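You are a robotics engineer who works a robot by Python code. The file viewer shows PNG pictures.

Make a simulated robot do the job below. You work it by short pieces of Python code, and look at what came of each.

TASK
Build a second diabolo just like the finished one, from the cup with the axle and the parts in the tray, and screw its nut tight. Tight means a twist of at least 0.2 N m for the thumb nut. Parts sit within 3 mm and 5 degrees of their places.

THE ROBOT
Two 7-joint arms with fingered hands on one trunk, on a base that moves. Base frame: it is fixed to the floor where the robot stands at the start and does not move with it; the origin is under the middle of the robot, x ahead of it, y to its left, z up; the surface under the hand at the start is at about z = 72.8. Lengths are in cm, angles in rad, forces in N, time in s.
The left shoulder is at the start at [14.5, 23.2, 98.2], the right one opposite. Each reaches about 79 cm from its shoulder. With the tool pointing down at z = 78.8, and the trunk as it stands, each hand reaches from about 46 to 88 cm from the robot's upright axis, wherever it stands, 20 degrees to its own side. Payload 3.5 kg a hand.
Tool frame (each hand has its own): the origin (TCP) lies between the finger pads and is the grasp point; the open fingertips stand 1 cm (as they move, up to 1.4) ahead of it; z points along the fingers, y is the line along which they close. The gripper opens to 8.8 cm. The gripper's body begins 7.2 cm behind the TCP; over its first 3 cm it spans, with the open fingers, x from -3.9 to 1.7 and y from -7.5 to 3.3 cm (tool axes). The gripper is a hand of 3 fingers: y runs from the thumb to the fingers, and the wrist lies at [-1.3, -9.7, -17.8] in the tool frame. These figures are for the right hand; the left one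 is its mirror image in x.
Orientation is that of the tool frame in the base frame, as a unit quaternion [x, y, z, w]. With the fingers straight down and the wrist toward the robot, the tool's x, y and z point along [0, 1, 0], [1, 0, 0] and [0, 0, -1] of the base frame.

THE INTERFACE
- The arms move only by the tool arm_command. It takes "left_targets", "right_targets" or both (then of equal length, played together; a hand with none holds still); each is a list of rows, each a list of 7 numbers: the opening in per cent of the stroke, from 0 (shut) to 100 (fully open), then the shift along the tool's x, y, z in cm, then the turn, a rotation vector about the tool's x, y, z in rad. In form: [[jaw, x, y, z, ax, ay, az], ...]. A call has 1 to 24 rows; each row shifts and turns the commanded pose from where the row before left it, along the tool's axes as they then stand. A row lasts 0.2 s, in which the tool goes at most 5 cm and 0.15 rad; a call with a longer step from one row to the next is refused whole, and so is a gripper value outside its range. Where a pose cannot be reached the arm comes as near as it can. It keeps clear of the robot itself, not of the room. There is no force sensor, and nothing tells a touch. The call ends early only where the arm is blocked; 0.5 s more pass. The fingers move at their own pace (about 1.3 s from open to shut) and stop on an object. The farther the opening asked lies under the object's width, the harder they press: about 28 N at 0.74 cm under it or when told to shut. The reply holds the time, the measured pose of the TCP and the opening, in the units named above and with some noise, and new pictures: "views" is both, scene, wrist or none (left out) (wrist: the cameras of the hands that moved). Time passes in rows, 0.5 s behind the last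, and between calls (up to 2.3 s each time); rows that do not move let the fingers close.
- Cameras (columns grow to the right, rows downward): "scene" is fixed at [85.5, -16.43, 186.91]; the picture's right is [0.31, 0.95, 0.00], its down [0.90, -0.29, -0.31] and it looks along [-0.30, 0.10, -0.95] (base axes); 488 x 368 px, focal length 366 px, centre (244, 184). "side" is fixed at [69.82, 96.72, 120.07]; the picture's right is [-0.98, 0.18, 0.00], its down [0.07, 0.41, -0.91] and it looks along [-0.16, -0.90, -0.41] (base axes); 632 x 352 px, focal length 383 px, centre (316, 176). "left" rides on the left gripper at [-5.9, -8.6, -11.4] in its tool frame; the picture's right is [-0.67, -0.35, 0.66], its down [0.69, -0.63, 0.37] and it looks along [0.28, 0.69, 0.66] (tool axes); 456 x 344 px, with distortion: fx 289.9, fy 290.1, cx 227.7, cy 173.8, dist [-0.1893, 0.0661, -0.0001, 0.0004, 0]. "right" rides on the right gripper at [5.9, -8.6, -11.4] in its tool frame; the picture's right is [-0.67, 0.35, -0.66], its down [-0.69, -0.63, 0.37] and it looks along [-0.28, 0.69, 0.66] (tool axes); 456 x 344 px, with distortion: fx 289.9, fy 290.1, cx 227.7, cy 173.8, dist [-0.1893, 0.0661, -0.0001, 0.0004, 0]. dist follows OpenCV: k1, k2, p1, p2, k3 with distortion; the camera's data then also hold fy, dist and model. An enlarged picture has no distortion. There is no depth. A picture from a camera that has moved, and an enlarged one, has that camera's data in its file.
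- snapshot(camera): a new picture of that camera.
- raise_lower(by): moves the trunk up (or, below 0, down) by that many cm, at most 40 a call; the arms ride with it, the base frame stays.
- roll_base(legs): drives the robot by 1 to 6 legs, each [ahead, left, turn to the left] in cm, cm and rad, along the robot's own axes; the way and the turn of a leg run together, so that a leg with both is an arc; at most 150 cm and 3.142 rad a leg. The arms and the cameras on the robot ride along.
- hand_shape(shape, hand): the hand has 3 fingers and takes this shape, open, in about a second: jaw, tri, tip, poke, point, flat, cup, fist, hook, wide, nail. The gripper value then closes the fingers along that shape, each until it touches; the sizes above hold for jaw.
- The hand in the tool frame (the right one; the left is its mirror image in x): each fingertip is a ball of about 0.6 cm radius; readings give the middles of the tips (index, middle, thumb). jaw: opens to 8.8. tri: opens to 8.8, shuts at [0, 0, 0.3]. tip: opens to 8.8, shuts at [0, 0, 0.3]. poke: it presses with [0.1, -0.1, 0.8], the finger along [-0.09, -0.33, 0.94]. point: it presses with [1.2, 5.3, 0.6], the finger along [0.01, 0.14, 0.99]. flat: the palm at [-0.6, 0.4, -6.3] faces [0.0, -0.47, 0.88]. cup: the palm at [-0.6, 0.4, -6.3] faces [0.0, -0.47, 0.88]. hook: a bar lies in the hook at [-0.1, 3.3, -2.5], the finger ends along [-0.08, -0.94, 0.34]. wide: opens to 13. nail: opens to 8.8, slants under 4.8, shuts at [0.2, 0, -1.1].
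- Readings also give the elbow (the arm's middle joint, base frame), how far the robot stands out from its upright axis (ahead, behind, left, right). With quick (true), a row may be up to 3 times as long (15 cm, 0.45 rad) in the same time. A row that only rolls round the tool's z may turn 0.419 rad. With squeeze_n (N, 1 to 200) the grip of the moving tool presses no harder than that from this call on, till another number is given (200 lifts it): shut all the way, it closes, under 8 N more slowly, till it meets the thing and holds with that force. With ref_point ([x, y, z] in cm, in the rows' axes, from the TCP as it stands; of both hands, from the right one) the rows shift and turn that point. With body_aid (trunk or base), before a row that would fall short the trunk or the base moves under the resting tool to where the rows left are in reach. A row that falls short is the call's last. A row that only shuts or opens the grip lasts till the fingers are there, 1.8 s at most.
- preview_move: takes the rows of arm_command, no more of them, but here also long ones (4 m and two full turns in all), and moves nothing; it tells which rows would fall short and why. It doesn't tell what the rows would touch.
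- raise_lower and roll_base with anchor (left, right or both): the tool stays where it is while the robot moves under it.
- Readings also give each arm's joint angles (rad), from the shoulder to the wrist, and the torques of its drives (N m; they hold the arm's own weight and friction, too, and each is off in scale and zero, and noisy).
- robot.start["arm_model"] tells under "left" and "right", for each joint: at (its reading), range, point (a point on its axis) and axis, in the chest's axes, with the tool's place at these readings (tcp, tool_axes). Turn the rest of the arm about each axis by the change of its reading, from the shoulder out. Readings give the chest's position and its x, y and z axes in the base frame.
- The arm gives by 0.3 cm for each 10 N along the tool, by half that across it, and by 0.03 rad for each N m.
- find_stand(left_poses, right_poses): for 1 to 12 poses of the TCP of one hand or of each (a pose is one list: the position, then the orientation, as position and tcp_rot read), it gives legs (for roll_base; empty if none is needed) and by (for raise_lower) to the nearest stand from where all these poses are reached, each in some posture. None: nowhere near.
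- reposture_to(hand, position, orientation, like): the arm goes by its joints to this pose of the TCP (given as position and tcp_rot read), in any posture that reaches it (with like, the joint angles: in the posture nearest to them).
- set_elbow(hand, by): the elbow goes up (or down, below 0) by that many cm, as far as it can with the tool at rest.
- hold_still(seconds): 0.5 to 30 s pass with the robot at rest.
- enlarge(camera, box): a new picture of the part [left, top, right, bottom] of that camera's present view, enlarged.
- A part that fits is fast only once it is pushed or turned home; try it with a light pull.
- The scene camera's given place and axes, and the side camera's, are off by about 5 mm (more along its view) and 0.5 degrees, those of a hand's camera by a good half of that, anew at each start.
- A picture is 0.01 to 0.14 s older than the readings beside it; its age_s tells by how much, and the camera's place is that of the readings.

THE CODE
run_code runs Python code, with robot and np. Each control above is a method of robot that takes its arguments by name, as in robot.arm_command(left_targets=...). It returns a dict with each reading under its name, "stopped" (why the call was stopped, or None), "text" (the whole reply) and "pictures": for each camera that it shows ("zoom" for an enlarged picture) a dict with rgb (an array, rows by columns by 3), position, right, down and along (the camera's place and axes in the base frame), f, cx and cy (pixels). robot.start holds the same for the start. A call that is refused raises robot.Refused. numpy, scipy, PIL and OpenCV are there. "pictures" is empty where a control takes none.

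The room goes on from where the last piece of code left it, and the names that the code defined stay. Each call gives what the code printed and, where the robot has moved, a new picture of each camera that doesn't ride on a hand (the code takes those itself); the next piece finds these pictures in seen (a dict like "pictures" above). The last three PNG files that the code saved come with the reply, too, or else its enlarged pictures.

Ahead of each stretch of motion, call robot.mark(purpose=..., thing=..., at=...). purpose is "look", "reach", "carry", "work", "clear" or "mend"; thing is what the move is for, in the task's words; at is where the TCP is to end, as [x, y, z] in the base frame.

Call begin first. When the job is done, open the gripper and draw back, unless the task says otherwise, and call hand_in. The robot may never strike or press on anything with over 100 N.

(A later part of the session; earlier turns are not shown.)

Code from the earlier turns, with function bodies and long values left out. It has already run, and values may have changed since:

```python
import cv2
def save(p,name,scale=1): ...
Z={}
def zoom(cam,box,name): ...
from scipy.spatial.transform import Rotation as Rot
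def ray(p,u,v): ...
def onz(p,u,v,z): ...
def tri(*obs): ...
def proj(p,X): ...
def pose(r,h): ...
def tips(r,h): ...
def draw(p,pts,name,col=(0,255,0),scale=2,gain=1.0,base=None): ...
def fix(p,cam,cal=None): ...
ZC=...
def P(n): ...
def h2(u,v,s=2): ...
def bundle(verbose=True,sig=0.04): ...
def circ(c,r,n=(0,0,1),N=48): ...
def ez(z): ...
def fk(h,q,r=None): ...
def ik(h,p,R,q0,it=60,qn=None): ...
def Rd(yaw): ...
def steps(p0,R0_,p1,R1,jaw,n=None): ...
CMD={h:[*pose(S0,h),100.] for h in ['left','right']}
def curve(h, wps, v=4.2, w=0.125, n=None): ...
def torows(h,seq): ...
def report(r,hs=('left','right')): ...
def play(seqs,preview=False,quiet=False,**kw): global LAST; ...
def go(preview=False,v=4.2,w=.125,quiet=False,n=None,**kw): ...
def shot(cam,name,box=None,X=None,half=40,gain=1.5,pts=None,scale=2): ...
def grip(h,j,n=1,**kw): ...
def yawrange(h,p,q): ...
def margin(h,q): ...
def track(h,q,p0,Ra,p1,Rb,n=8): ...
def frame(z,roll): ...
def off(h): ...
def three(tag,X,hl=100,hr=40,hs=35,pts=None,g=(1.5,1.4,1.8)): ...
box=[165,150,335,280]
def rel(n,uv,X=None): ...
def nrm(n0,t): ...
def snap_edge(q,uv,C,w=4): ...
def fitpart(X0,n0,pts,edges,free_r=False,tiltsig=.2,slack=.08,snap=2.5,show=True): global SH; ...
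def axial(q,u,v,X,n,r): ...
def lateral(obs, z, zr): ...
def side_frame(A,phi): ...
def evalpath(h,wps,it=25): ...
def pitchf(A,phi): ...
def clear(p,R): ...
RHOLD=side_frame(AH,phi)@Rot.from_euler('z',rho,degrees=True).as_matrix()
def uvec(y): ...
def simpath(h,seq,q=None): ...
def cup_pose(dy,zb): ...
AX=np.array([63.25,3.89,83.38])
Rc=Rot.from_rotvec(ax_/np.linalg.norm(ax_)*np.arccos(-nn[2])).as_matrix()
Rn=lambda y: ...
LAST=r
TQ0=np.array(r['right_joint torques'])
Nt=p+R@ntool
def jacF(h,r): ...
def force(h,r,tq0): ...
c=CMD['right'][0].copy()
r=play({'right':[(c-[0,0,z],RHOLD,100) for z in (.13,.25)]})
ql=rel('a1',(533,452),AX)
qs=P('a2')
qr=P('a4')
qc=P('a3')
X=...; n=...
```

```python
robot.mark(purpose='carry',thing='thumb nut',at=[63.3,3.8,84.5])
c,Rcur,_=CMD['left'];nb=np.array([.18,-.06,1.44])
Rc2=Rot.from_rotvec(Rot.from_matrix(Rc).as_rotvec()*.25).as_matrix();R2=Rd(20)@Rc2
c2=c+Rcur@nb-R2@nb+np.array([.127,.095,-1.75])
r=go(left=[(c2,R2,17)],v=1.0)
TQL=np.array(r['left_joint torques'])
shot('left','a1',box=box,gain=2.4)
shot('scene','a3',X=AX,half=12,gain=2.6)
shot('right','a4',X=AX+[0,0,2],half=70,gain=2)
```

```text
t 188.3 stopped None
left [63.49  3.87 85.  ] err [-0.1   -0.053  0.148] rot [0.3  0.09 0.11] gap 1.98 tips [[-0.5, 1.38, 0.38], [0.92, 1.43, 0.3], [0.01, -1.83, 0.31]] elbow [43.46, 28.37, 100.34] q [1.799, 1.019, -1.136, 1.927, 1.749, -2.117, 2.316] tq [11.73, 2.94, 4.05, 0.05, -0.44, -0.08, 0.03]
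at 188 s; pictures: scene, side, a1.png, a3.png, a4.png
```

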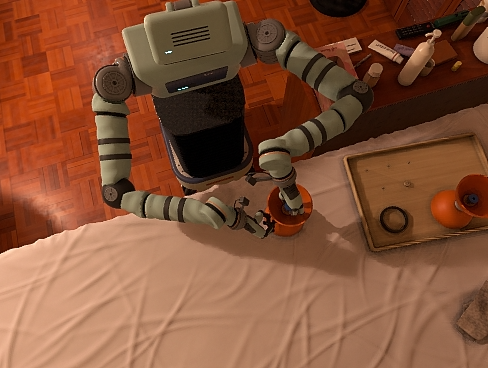

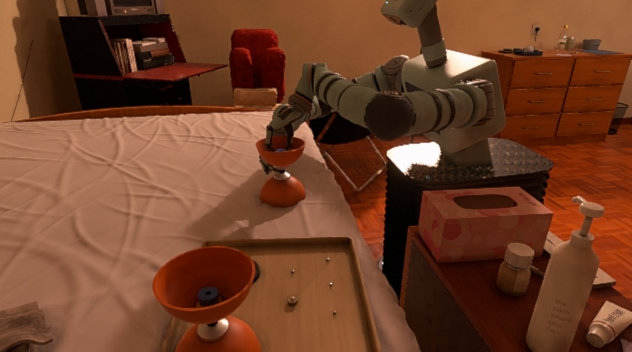

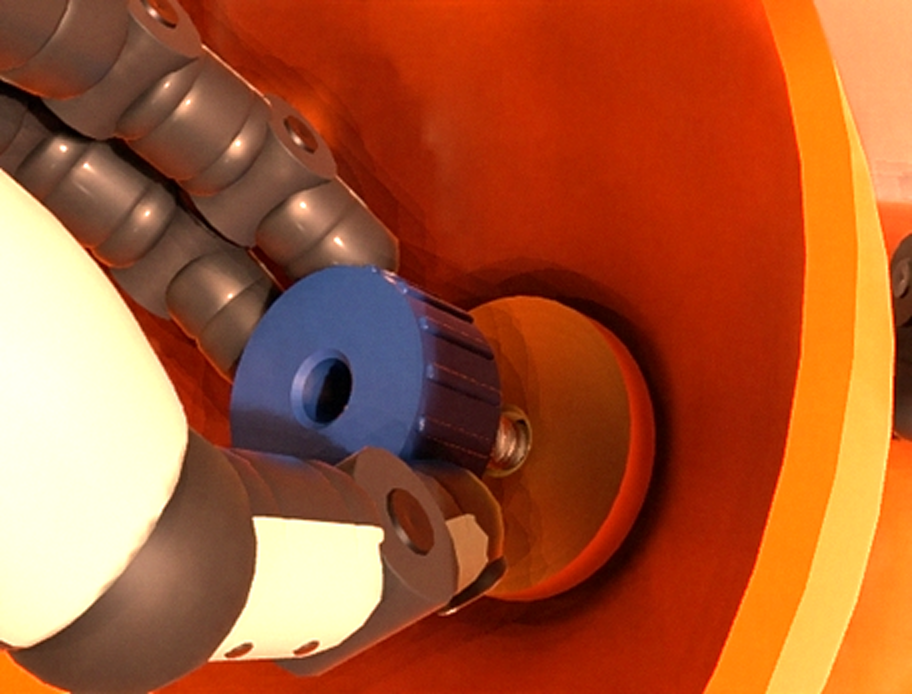

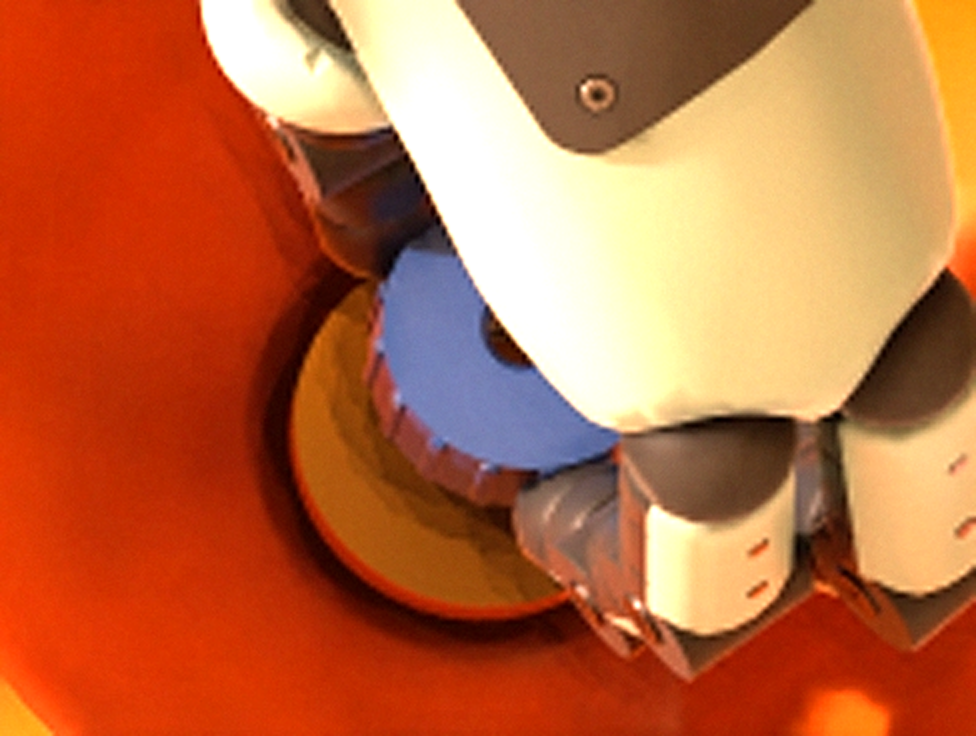

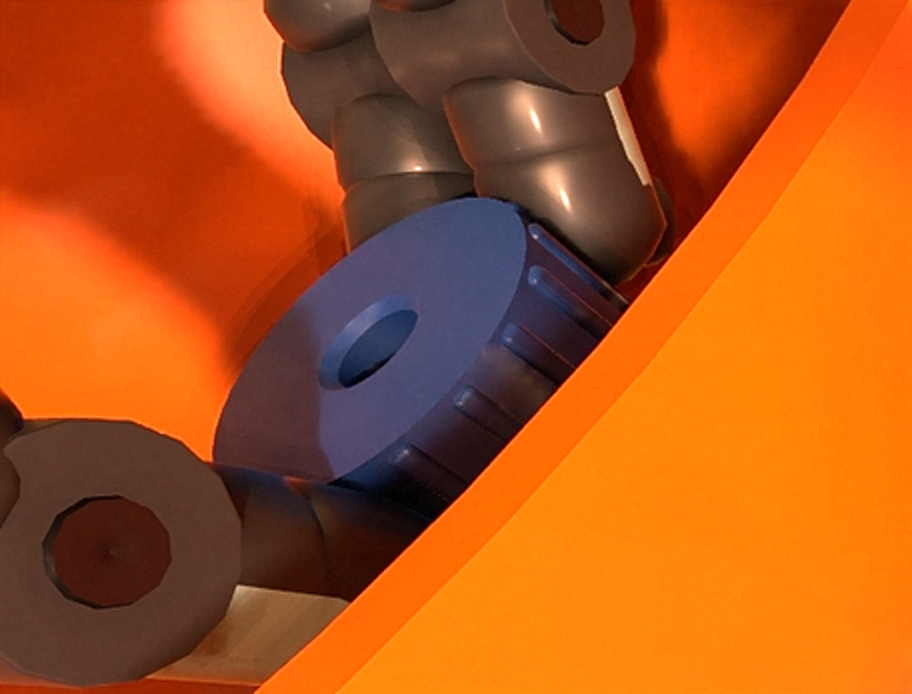

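```python
WC=np.array([63.267,3.859,82.509])
ql=P('a1');qc=P('a3');qr=P('a4')
from scipy.optimize import least_squares
def refcam(q,uv,C=WC,r_=1.7):
    def res(s):
        Cc=proj(q,circ(C+np.r_[s,0],r_,N=720));return [np.sqrt(((Cc-np.array(h2(*m)))**2).sum(1).min()) for m in uv]
    s=least_squares(res,[0.01,0.01],diff_step=None,x_scale=.1,jac=lambda s:np.stack([(np.array(res(s+.005*e))-np.array(res(s-.005*e)))/.01 for e in np.eye(2)],1))
    q=dict(q);q['position']=q['position']-np.r_[s.x,0];print('ref',s.x,s.fun.round(1));return q
ql=refcam(ql,[(520,296),(590,318),(622,375),(629,430),(610,505),(570,560)])
X,n=fitpart(AX+[0,0,2.1],np.array([0,0,1.]),[(ql,0,322,388),(qr,0,368,342)],
 [(ql,1.3,0,[(300,278),(260,322),(236,378),(230,420),(410,305),(421,350),(416,410)]),
  (ql,1.3,-1.3,[(501,400),(496,365),(496,442)]),
  (qr,1.3,0,[(480,197),(400,220),(320,278),(250,355),(215,440),(527,240),(500,330),(440,410)]),
  (qc,1.3,0,[(388,290),(384,340),(405,400),(460,452),(520,471)]),
  (qc,1.3,-1.3,[(368,380),(390,438),(440,485),(495,505)])],slack=.04)
print(X,n,'offset',X-1.8*n-AX)
draw(ql,np.vstack([circ(X,1.3,n),circ(WC,1.7),circ(WC,.42)]),'a1.png',gain=2.4);draw(qc,np.vstack([circ(X,1.3,n),circ(X,.42,n),circ(WC,1.7)]),'a3.png',gain=2.4);
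```

```text
ref [0.146 0.061] [0.9 1.2 0.2 0.3 0.5 0.2]
res [-0.01 -0.01  0.    0.02  0.01 -0.02  0.   -0.   -0.01  0.    0.01  0.01 -0.   -0.01  0.    0.01  0.   -0.    0.    0.    0.03 -0.05  0.04 -0.01
 -0.02  0.01 -0.    0.   -0.02  0.02  0.01] k -0.0 shifts [[-0.05, 0.0, -0.02], [0.05, 0.0, 0.02], [0.0, -0.01, -0.0]]
[63.195  3.952 85.534] [-0.015 -0.012  1.   ] offset [-0.029  0.084  0.354]
at 188 s; pictures: a1.png, a3.png
```

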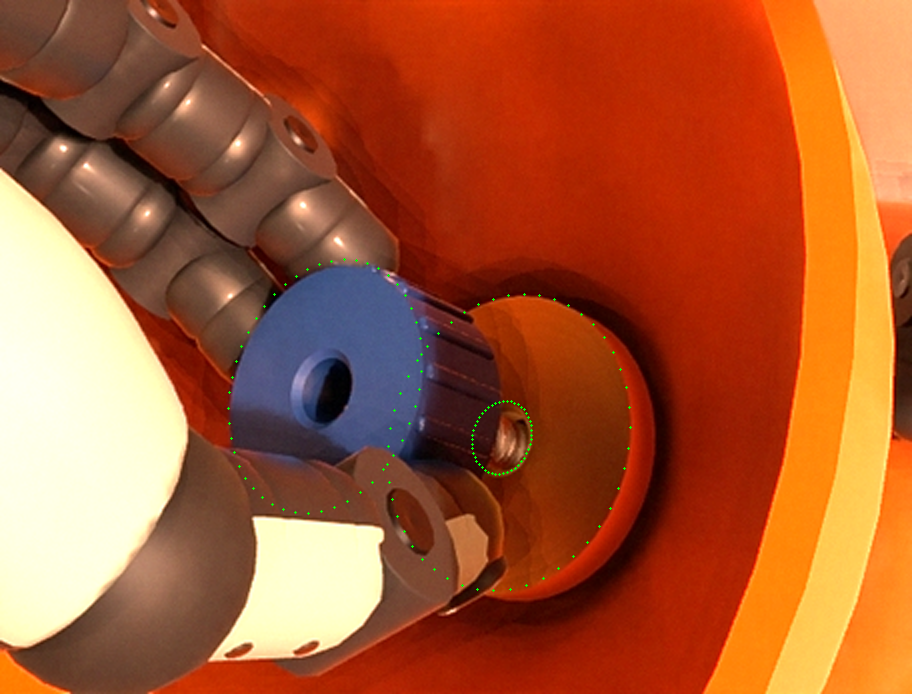

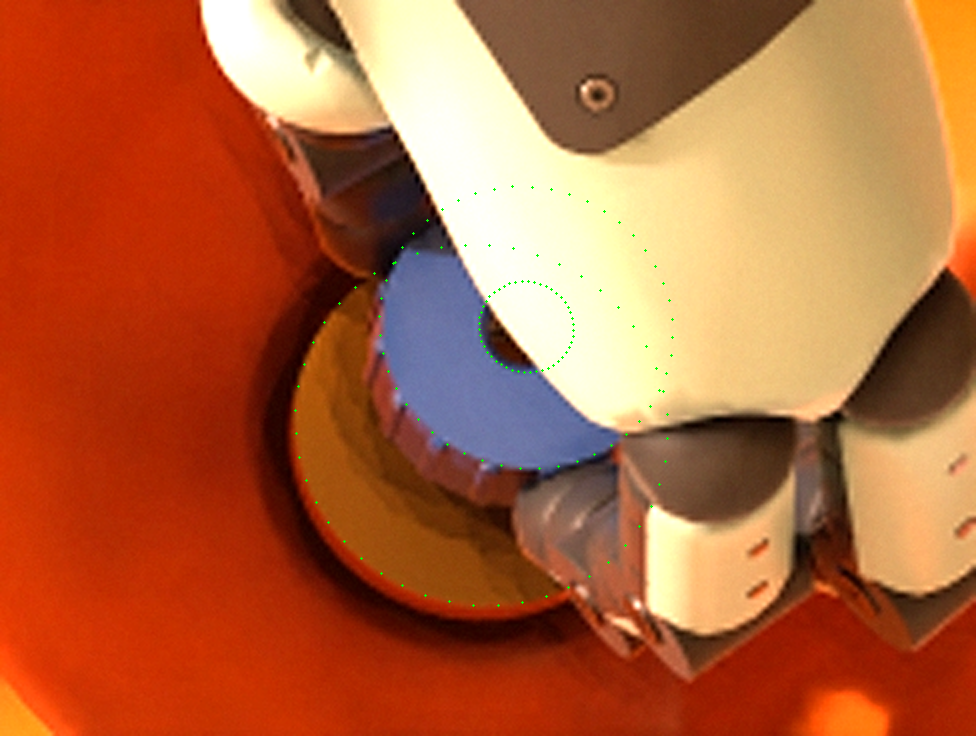

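```python
c=CMD['left'][0].copy();d=np.array([.04,-.07,0])
r=play({'left':[(c+d+[0,0,-z],R2,17) for z in (.12,.3,.48,.62,.72)]})
print('force',force('left',r,TQL))
shot('left','a1',box=box,gain=2.4)
shot('scene','a3',X=AX,half=12,gain=2.6)
shot('right','a4',X=AX+[0,0,2],half=70,gain=2)
```

```text
t 189.7 stopped None
left [63.37  3.88 84.36] err [-0.26   0.027  0.228] rot [0.2  0.15 0.2 ] gap 1.98 tips [[-0.5, 1.38, 0.38], [0.92, 1.43, 0.3], [0.01, -1.83, 0.31]] elbow [43.49, 28.51, 99.94] q [1.785, 1.012, -1.141, 1.927, 1.726, -2.108, 2.314] tq [10.07, 2.87, 3.36, -0.33, -0.04, -0.08, -0.03]
force [-0.811  0.93  -2.463]
at 190 s; pictures: scene, side, a1.png, a3.png, a4.png
```

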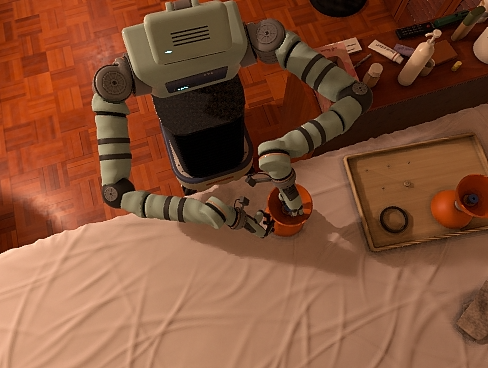

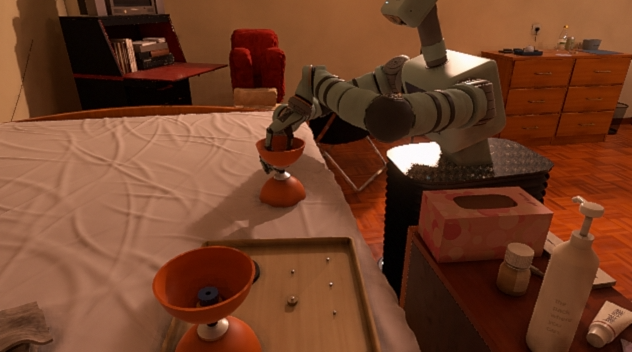

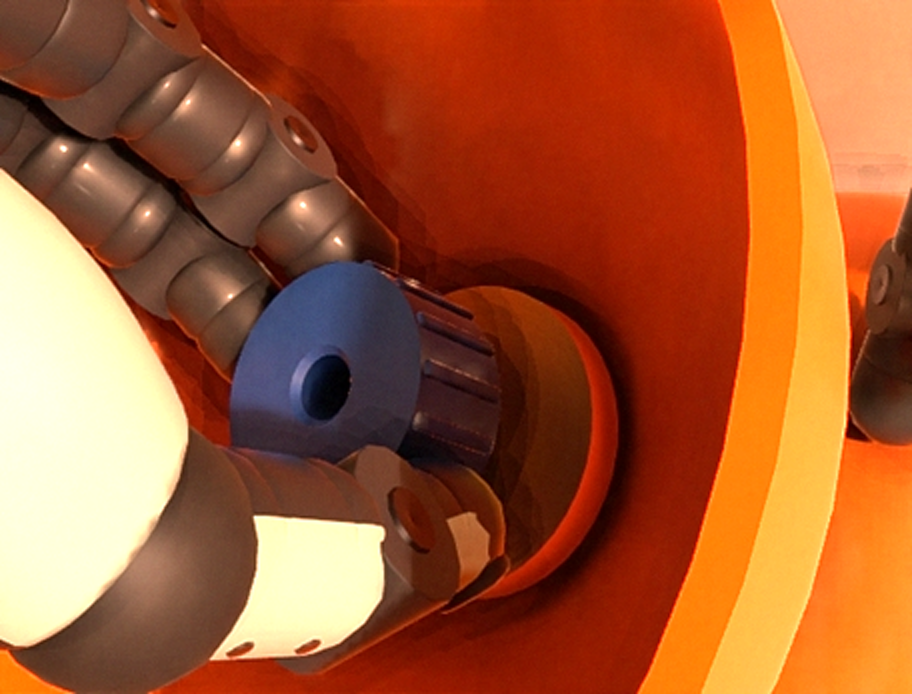

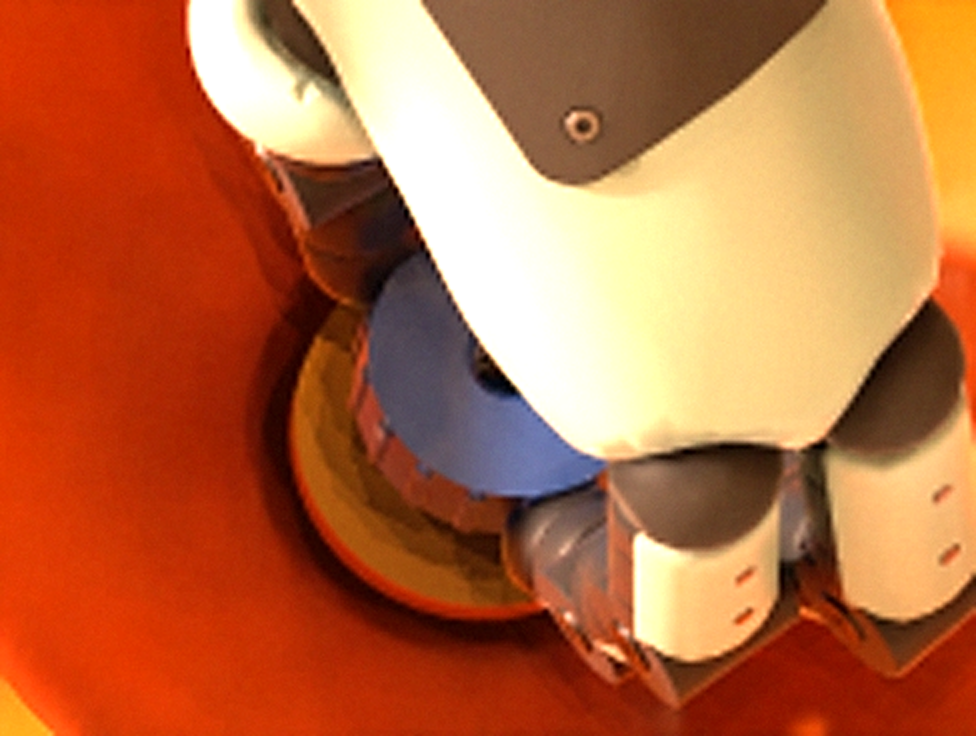

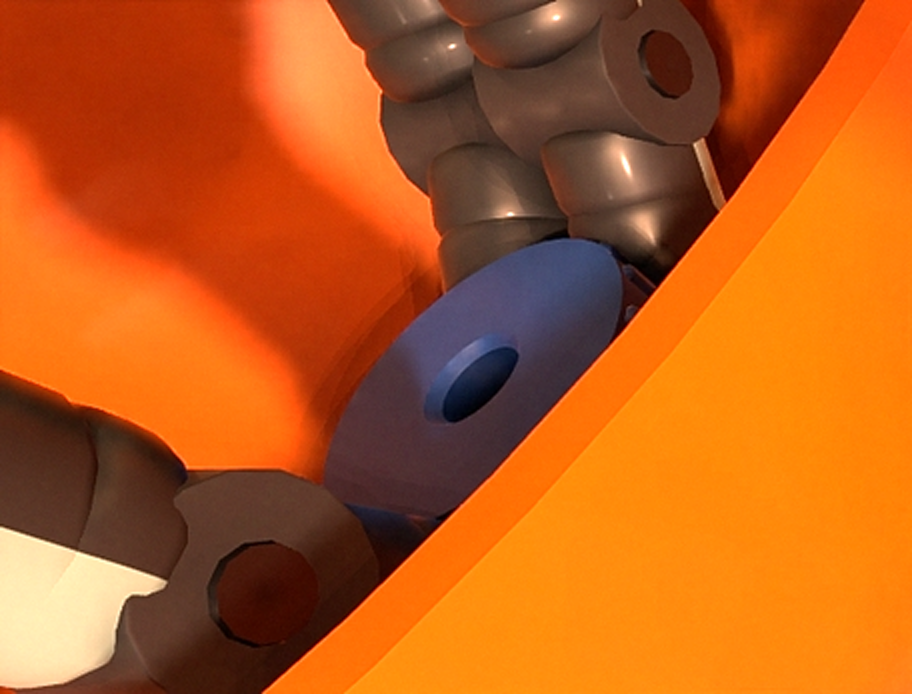

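```python
QR=dict(qr);QR['position']=qr['position']-SH[1]   # fixed pose of the right camera, same box
def nutz(uv,q=None):
    q=QR if q is None else q;o,d=ray(q,*h2(*uv));t=((AX-o)[:2]@d[:2])/(d[:2]@d[:2]);return o+t*d
print(nutz((368,342)))
q2=P('a4');print(q2['cx'],q2['cy'],qr['cx'],qr['cy'],q2['position'],qr['position'],q2['along'],qr['along'])
print(nutz((471,379),q2),nutz((368,342),qr))
ql=refcam(P('a1'),[(480,286),(550,308),(582,365),(590,420),(572,500),(535,555)])
X,n=fitpart(AX+[0,0,1.5],np.array([0,0,1.]),[(ql,0,320,388),(q2,0,471,379)],
 [(ql,1.3,0,[(298,278),(258,322),(235,378),(230,420),(408,305),(419,350),(414,410)]),
  (ql,1.3,-1.3,[(499,400),(494,365),(494,442)]),
  (q2,1.3,0,[(575,238),(500,260),(420,315),(360,390),(324,470),(622,280),(605,350)]),
  (P('a3'),1.3,0,[(372,320),(371,375),(392,430),(445,478),(510,498)]),
  (P('a3'),1.3,-1.3,[(353,410),(376,468),(425,513),(485,533)])],slack=.04)
print(X,n,'offset',X-1.8*n-AX)
p,R=pose(LAST,'left');print(R.T@(X-p))
```

```text
[63.194  3.904 85.564]
697.8 258.6 697.8 261.8 [60.367 -7.531 90.691] [60.407 -7.441 90.541] [ 0.405  0.497 -0.768] [ 0.405  0.495 -0.769]
[63.366  3.859 85.018] [63.24   3.893 85.589]
ref [ 0.248 -0.067] [0.1 1.1 0.7 0.6 0.2 0.9]
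res [ 0.   -0.01 -0.    0.01 -0.01  0.   -0.    0.01 -0.01  0.01 -0.01  0.   -0.   -0.   -0.    0.01  0.   -0.   -0.   -0.01  0.01  0.01 -0.01 -0.
  0.01  0.    0.01 -0.01  0.01 -0.  ] k -0.0 shifts [[-0.1, -0.02, -0.05], [0.08, 0.0, 0.04], [-0.0, 0.0, 0.0], [0.0, 0.02, 0.0]]
[63.284  3.861 84.973] [-0.014 -0.005  1.   ] offset [ 0.059 -0.02  -0.207]
[ 0.021 -0.087 -0.613]
at 190 s; pictures: none, as the robot has not moved
```

```python
rs=robot.snapshot(camera='left');ql0=fix(rs['pictures']['left'],'left')
pl,Rl=pose(rs,'left') if 'left_position' in rs else pose(LAST,'left')
q=P('a1');o,d=ray(q,*h2(320,388));dt=Rl.T@d;ot=np.array([-5.9,-8.6,-11.4])+Rl.T@(q['position']-np.array(Z['a1']['position']))
for zt in (-.3,-.36,-.45): print(ot+dt*(zt-ot[2])/dt[2])
NC=np.array([.12,-.08,0])
c,Rcur,_=CMD['left'];CEN=c+Rcur@(NC+[0,0,.6])+[0,0,.6];print(CEN)
def stroke(y0,y1,z0,z1,jaw,step=.3):
    n=int(np.ceil(abs(np.radians(y1-y0))/step))+1
    w=np.ones(n);w[0]=w[-1]=.5;s=np.cumsum(w)/w.sum()
    return [(np.r_[CEN[:2],z0+(z1-z0)*t]-Rd(y0+(y1-y0)*t)@NC,Rd(y0+(y1-y0)*t),jaw) for t in s]
zc=CEN[2]
seq=[(np.r_[CEN[:2],zc-.03]-Rd(20)@NC,Rd(20),17)]+stroke(20,-105,zc-.03,zc-.1,17,.25)
try: r=play({'left':seq},preview=True)
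except robot.Refused as e: print(e)
print(simpath('left',seq)[0])
```

```text
[ 0.241  0.093 -0.3  ]
[ 0.207  0.044 -0.36 ]
[ 0.156 -0.029 -0.45 ]
[63.513  3.944 84.133]
11 rows: every row is in reach
left fingertips at the last pose, as now bent (base frame): [[62.3, 2.6, 83.9], [63.7, 2.3, 83.9], [63.6, 5.6, 83.9]]
[([43.0, 28.0, 100.0], 0.6, 0.0), ([43.0, 29.0, 99.0], 0.58, 0.0), ([42.0, 31.0, 98.0], 0.56, 0.0), ([41.0, 32.0, 97.0], 0.57, 0.0), ([40.0, 33.0, 96.0], 0.61, 0.0), ([40.0, 33.0, 96.0], 0.68, 0.0), ([40.0, 33.0, 95.0], 0.77, 0.0), ([41.0, 32.0, 94.0], 0.74, 0.0), ([42.0, 30.0, 94.0], 0.57, 0.0), ([43.0, 29.0, 94.0], 0.41, 0.0), ([44.0, 27.0, 94.0], 0.34, 0.0)]
at 190 s; pictures: scene, side
```

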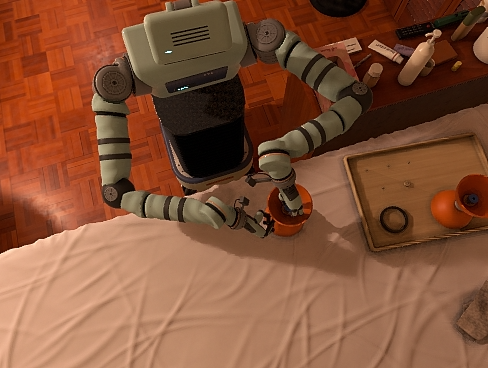

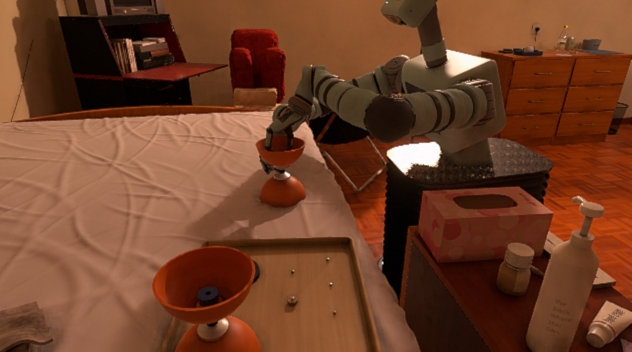

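```python
NC=np.array([.14,-.06,0]);CEN=c+Rcur@(NC+[0,0,.6])+[0,0,.6];zc=CEN[2]
robot.mark(purpose='work',thing='thumb nut',at=[63.3,3.9,84.2])
seq=[(np.r_[CEN[:2],zc-.03]-Rd(20)@NC,Rd(20),17)]+stroke(20,-42,zc-.03,zc-.08,17,.2)
try: r=play({'left':seq})
except robot.Refused as e:
    print(e);seq=seq[:1]+stroke(20,-42,zc-.03,zc-.08,17,.14);r=play({'left':seq})
print('right force',force('right',r,TQ0))
shot('left','a1',box=box,gain=2.4)
shot('scene','a3',X=AX,half=12,gain=2.6)
RB=[0,0,0,0]
shot('right','a4',X=AX+[0,0,2],half=70,gain=2)
```

```text
t 191.6 stopped None
left [63.26  3.78 84.44] err [-0.216 -0.046  0.386] rot [ 0.09 -0.21  0.05] gap 1.98 tips [[-0.46, 1.53, 0.34], [1.01, 1.4, 0.32], [0.04, -1.69, 0.26]] elbow [40.1, 33.16, 94.3] q [1.443, 1.11, -0.73, 1.868, 1.756, -1.478, 0.731] tq [8.9, 4.47, 3.25, 0.17, -0.05, -0.17, -0.03]
right force [ 1.668  3.343 -9.592]
at 192 s; pictures: scene, side, a1.png, a3.png, a4.png
```

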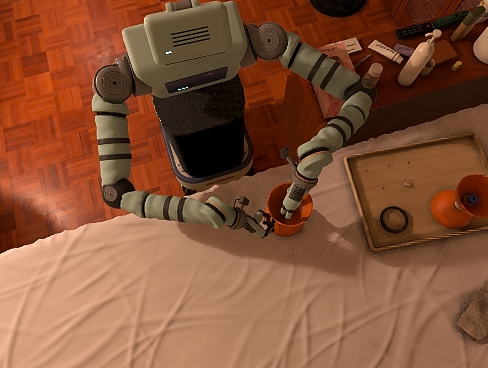

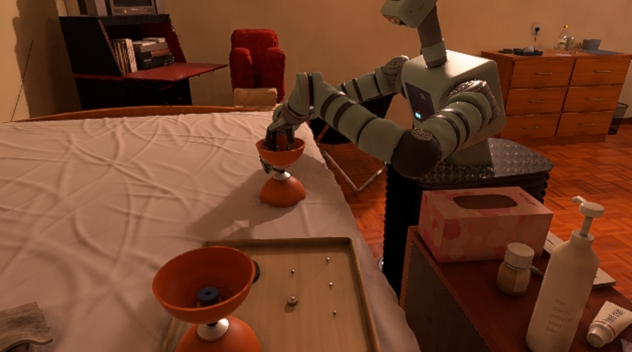

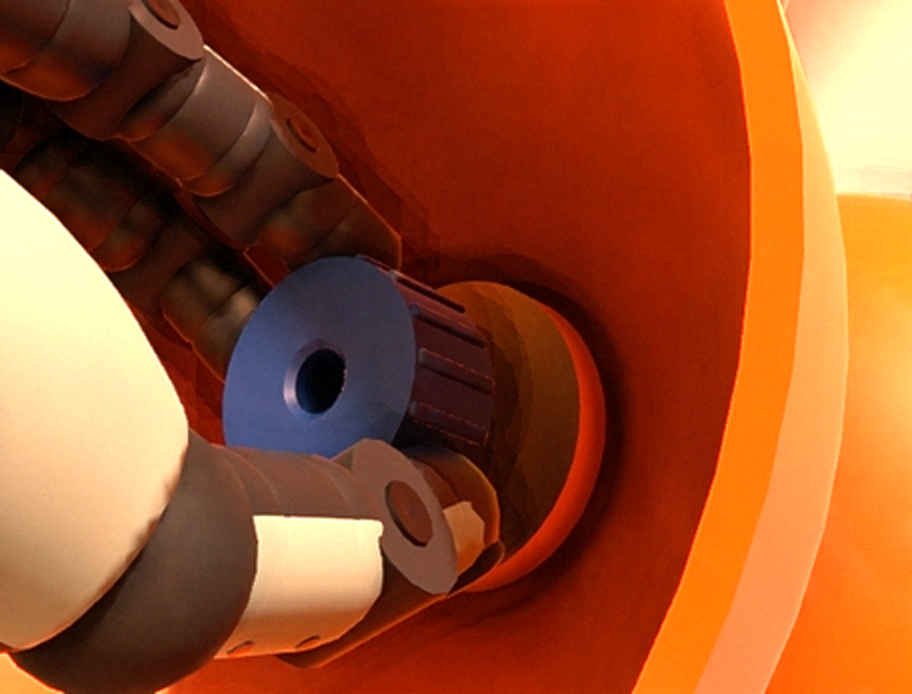

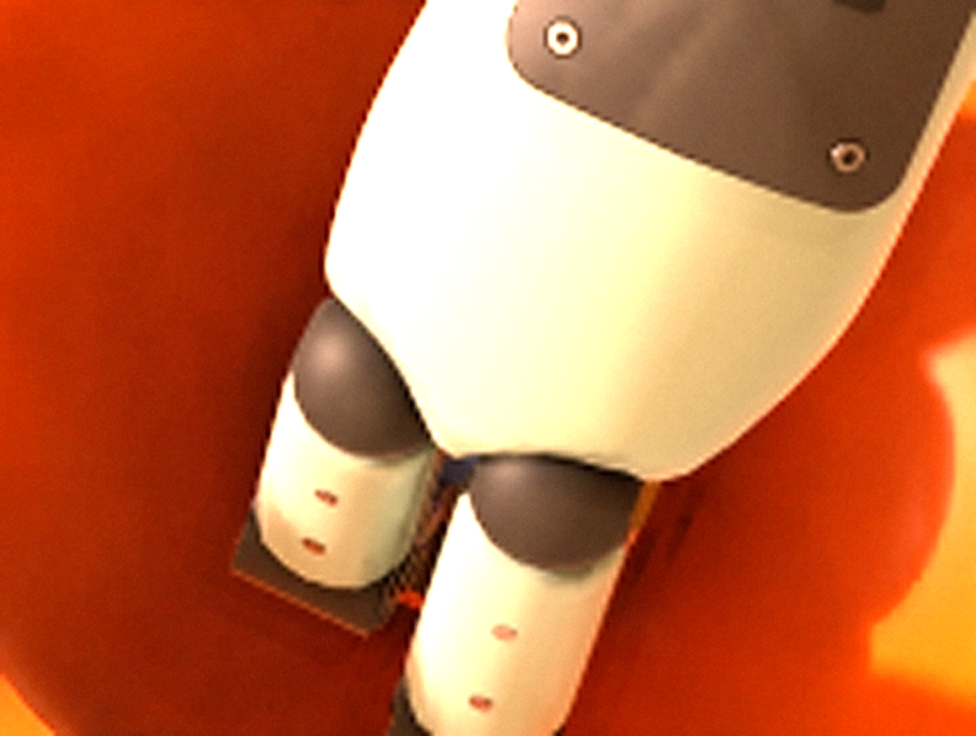

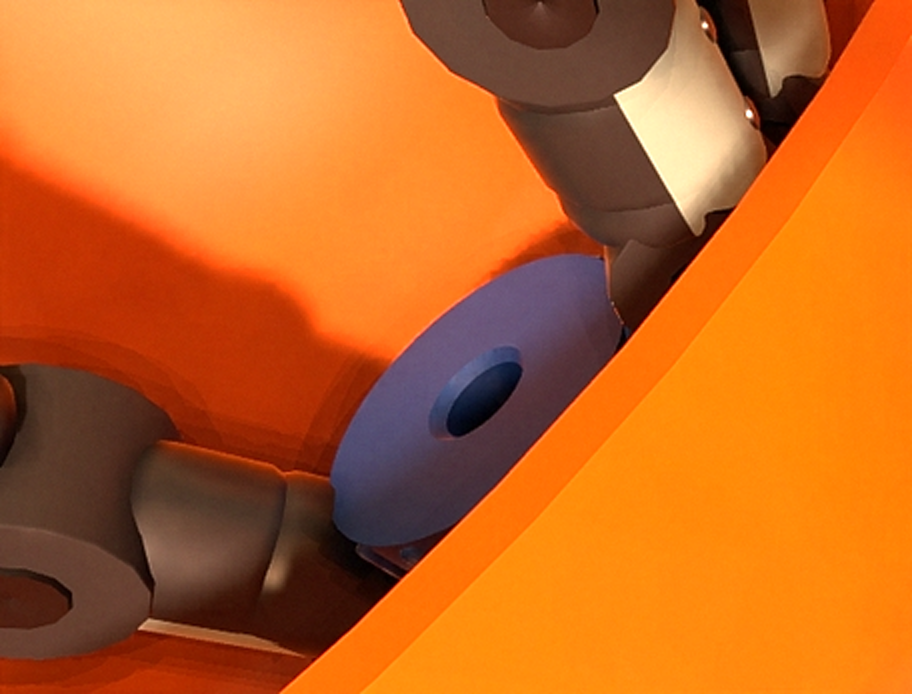

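```python
print(nutz((476,393),P('a4')))
r=play({'left':stroke(-42,-110,zc-.08,zc-.08,17,.22)})
print('right force',force('right',r,TQ0))
shot('left','a1',box=box,gain=2.4)
shot('scene','a3',X=AX,half=12,gain=2.6)
shot('right','a5',X=AX+[0,0,2],half=70,gain=2)
print(P('a4')['cx'],P('a4')['cy'],P('a5')['cx'],P('a5')['cy'],P('a5')['f'])
```

```text
[63.29   3.88  84.959]
t 193.4 stopped None
left [63.16  4.04 84.32] err [-0.213  0.079  0.266] rot [-0.38 -0.17  0.19] gap 1.99 tips [[-0.49, 1.35, 0.27], [1.01, 1.4, 0.32], [0.07, -1.77, 0.18]] elbow [43.79, 27.16, 93.68] q [1.553, 0.881, -0.703, 1.311, 2.581, -2.032, -0.449] tq [12.12, 3.51, 2.51, 1.36, -0.14, 0.28, -0.06]
right force [ 1.344  3.316 -8.839]
697.6 264.8 697.6 266.3 783.7
at 193 s; pictures: scene, side, a1.png, a3.png, a5.png
```

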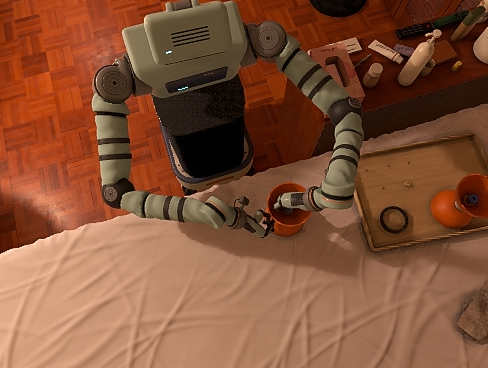

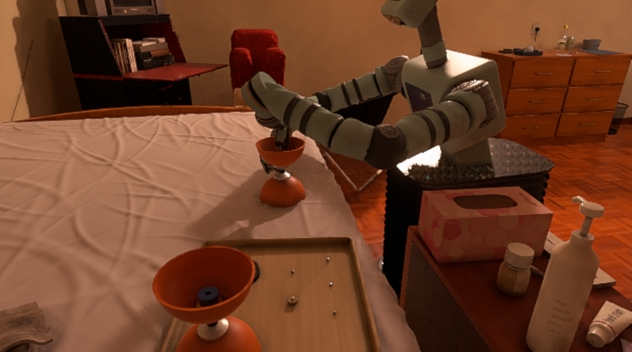

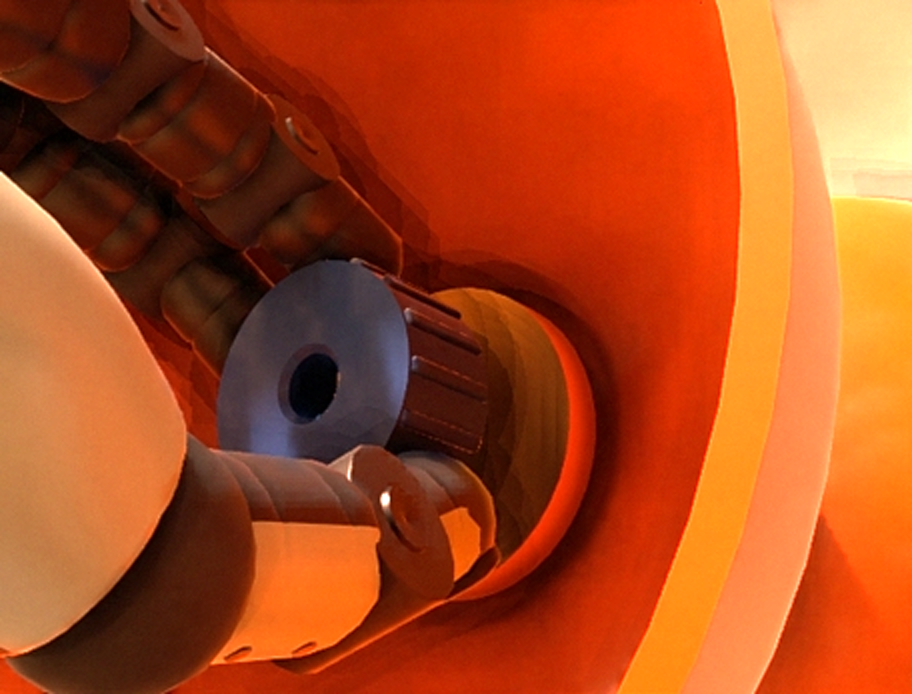

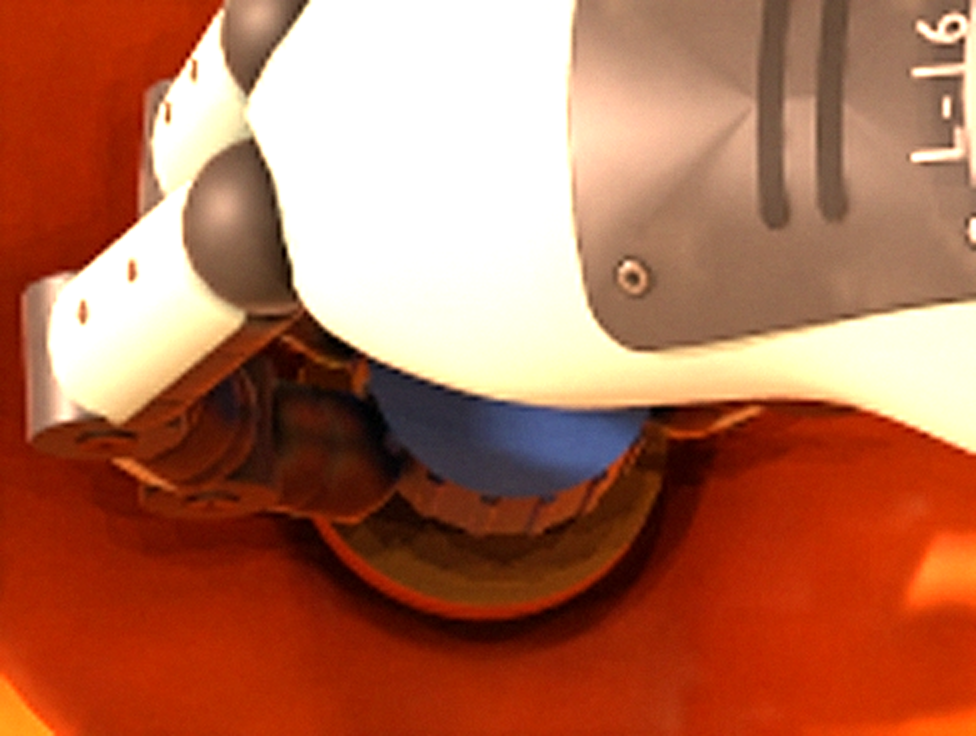

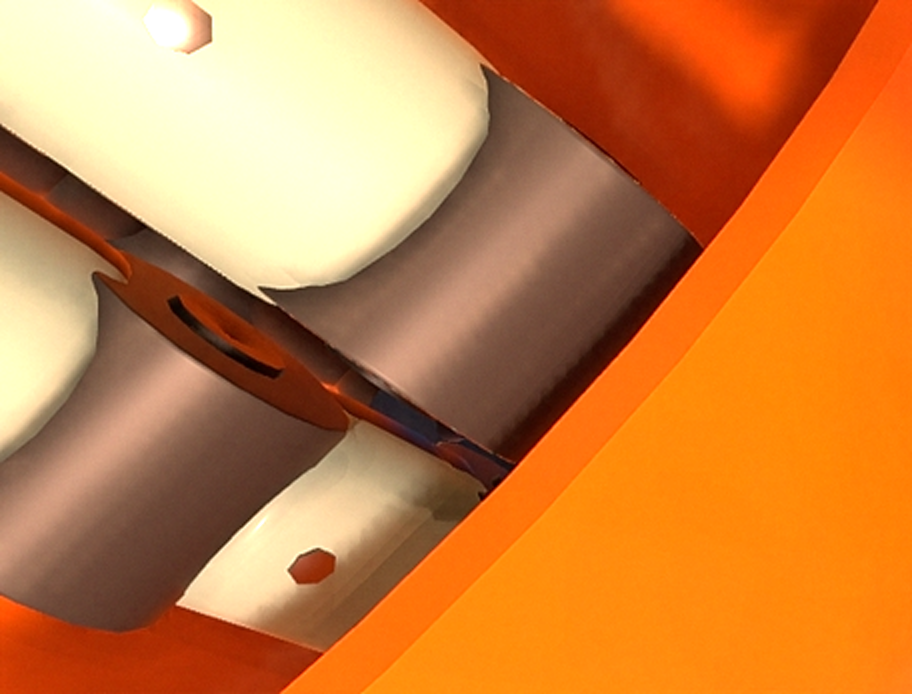

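```python
pe=lambda y,z:np.r_[CEN[:2],z]-Rd(y)@NC
seq=[(pe(-110,zc),Rd(-110),17),(pe(-110,zc),Rd(-110),42)]+stroke(-110,20,zc,zc+.05,42,.36)
r=play({'left':seq})
RBOX=[11,53,151,159]
shot('left','a1',box=box,gain=2.4)
shot('scene','a3',X=AX,half=12,gain=2.6)
shot('right','a5',X=AX+[0,0,2],half=70,gain=2)
print(P('a5')['cx'],P('a5')['cy'])
```

```text
t 197.4 stopped None
left [63.52  3.76 84.31] err [-0.109 -0.099  0.126] rot [-0.23 -0.12  0.2 ] gap 3.6 tips [[-0.59, 2.48, 0.36], [0.92, 2.41, 0.31], [0.0, -2.45, 0.19]] elbow [43.46, 28.5, 99.56] q [1.777, 1.023, -1.14, 1.932, 1.705, -2.077, 2.304] tq [10.84, 2.58, 4.07, 0.2, -0.43, -0.03, 0.0]
697.6 264.8
at 197 s; pictures: scene, side, a1.png, a3.png, a5.png
```

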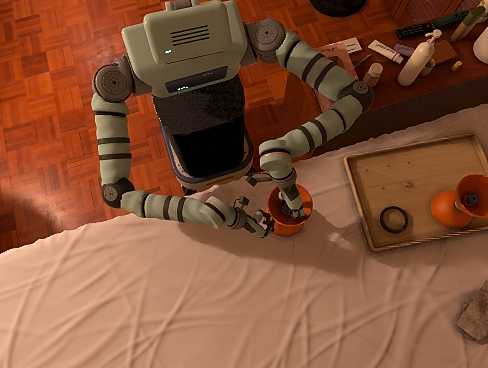

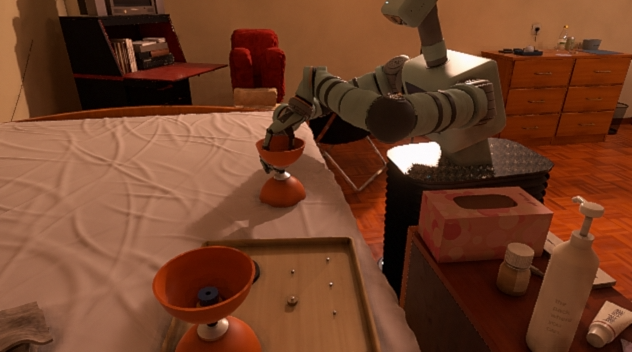

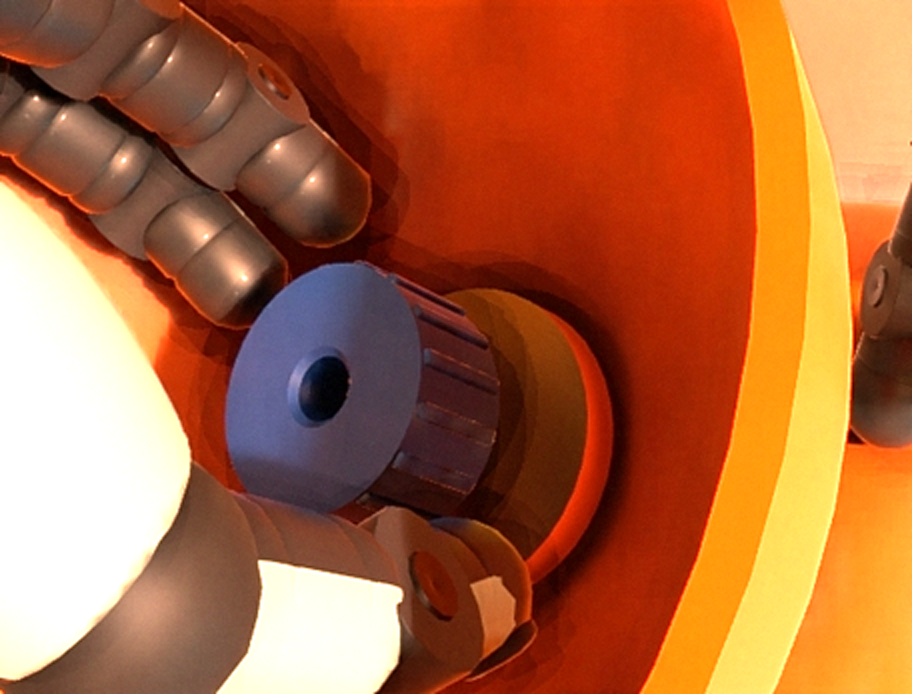

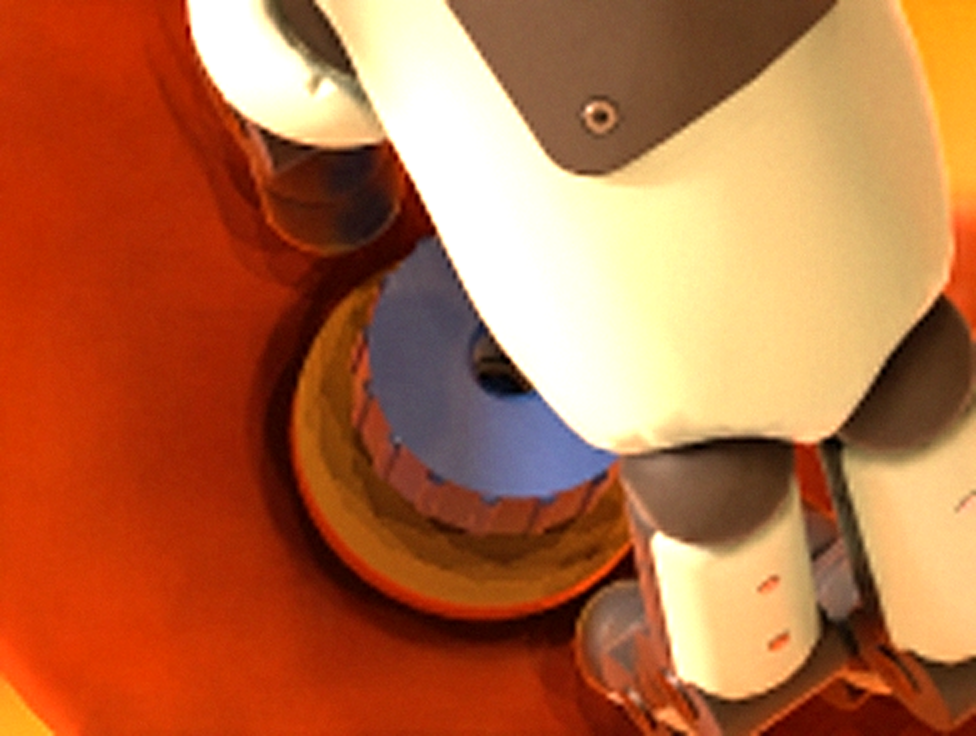

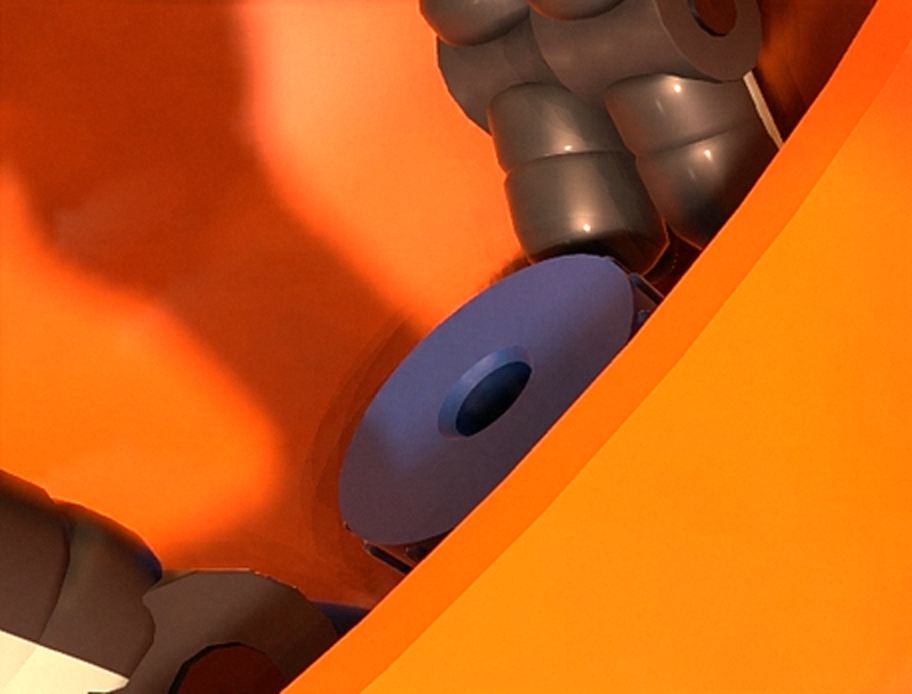

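```python
q=P('a5');f0=robot.snapshot(camera='right')['pictures']['right']
RBOX=[20,44,160,150]
def gauge(tag):
    q=shot('right',tag,box=RBOX,gain=2);im=np.asarray(Z[tag]['rgb']).astype(float)
    b=im[...,2]/(im[...,0]+5);m=cv2.GaussianBlur(b,(0,0),1.0)>.62
    n_,lab,st,cen=cv2.connectedComponentsWithStats(m.astype(np.uint8));k=1+np.argmax(st[1:,4]);ys,xs=np.nonzero(lab==k)
    s=(xs-q['cx'])*.8+(ys-q['cy'])*.6;t=-(xs-q['cx'])*.6+(ys-q['cy'])*.8
    return np.round([np.percentile(s,.3),np.percentile(t,.3),np.percentile(t,99.7)],1),q
g0,q=gauge('g0');print(g0,q['cx'],q['cy'],q['f'])
a,b=proj(q,[AX+[0,0,1.5],AX+[0,0,1.0]]);print('px per cm',(b-a)*2)
LOG=[]
def cycle(z,dz,sq=10,step=.36,y1=-110,y0=20,op=39,back=True):
    r=play({'left':[(pe(y0,z+.03),Rd(y0),CMD['left'][2]),(pe(y0,z+.03),Rd(y0),17)][1:]+stroke(y0,y1,z,z-dz,17,step)},quiet=True,squeeze_n=sq)
    print('end t',r['time'],'gap',r['left_finger_gap'],'err',(pose(r,'left')[0]-CMD['left'][0]).round(2),'rot',np.degrees(Rot.from_matrix(pose(r,'left')[1]@CMD['left'][1].T).as_rotvec()).round(2),'tq',r['left_joint torques'],'RF',force('right',r,TQ0).round(1),r['stopped'])
    shot('left','e%d'%len(LOG),box=box,gain=2.4);LOG.append(r)
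    if back and not r['stopped']:
        r=play({'left':[(pe(y1,z-dz),Rd(y1),op)]+stroke(y1,y0,z-dz,z-dz+.03,op,.4)},quiet=True)
    return r
print(CMD['left'][0],pe(20,zc+.05))
z=zc+.02
for k in range(2):
    r=cycle(z,.05);z-=.04;print(gauge('g1')[0])
shot('left','a1',box=box,gain=2.4)
```

```text
[-451.4  129.   257.7] 642.7 406.8 790.3
px per cm [54.861 39.548]
[63.629  3.859 84.184] [63.629  3.859 84.184]
end t 200.4 gap 1.72 err [-0.12  0.08  0.15] rot [-0.49 -0.15  0.19] tq [13.05, 3.97, 3.4, 1.53, 0.59, 0.41, 0.05] RF [  1.4   5.3 -11. ] None
[-472.2  124.4  271.6]
end t 207.4 gap 1.65 err [-0.36  0.02  0.11] rot [-0.54  0.21  0.19] tq [13.77, 2.1, 3.51, 2.41, 1.09, 1.12, 0.0] RF [ 2.5  3.8 -8.1] None
[-454.4  119.2  258.8]
at 211 s; pictures: scene, side, e1.png, g1.png, a1.png
```

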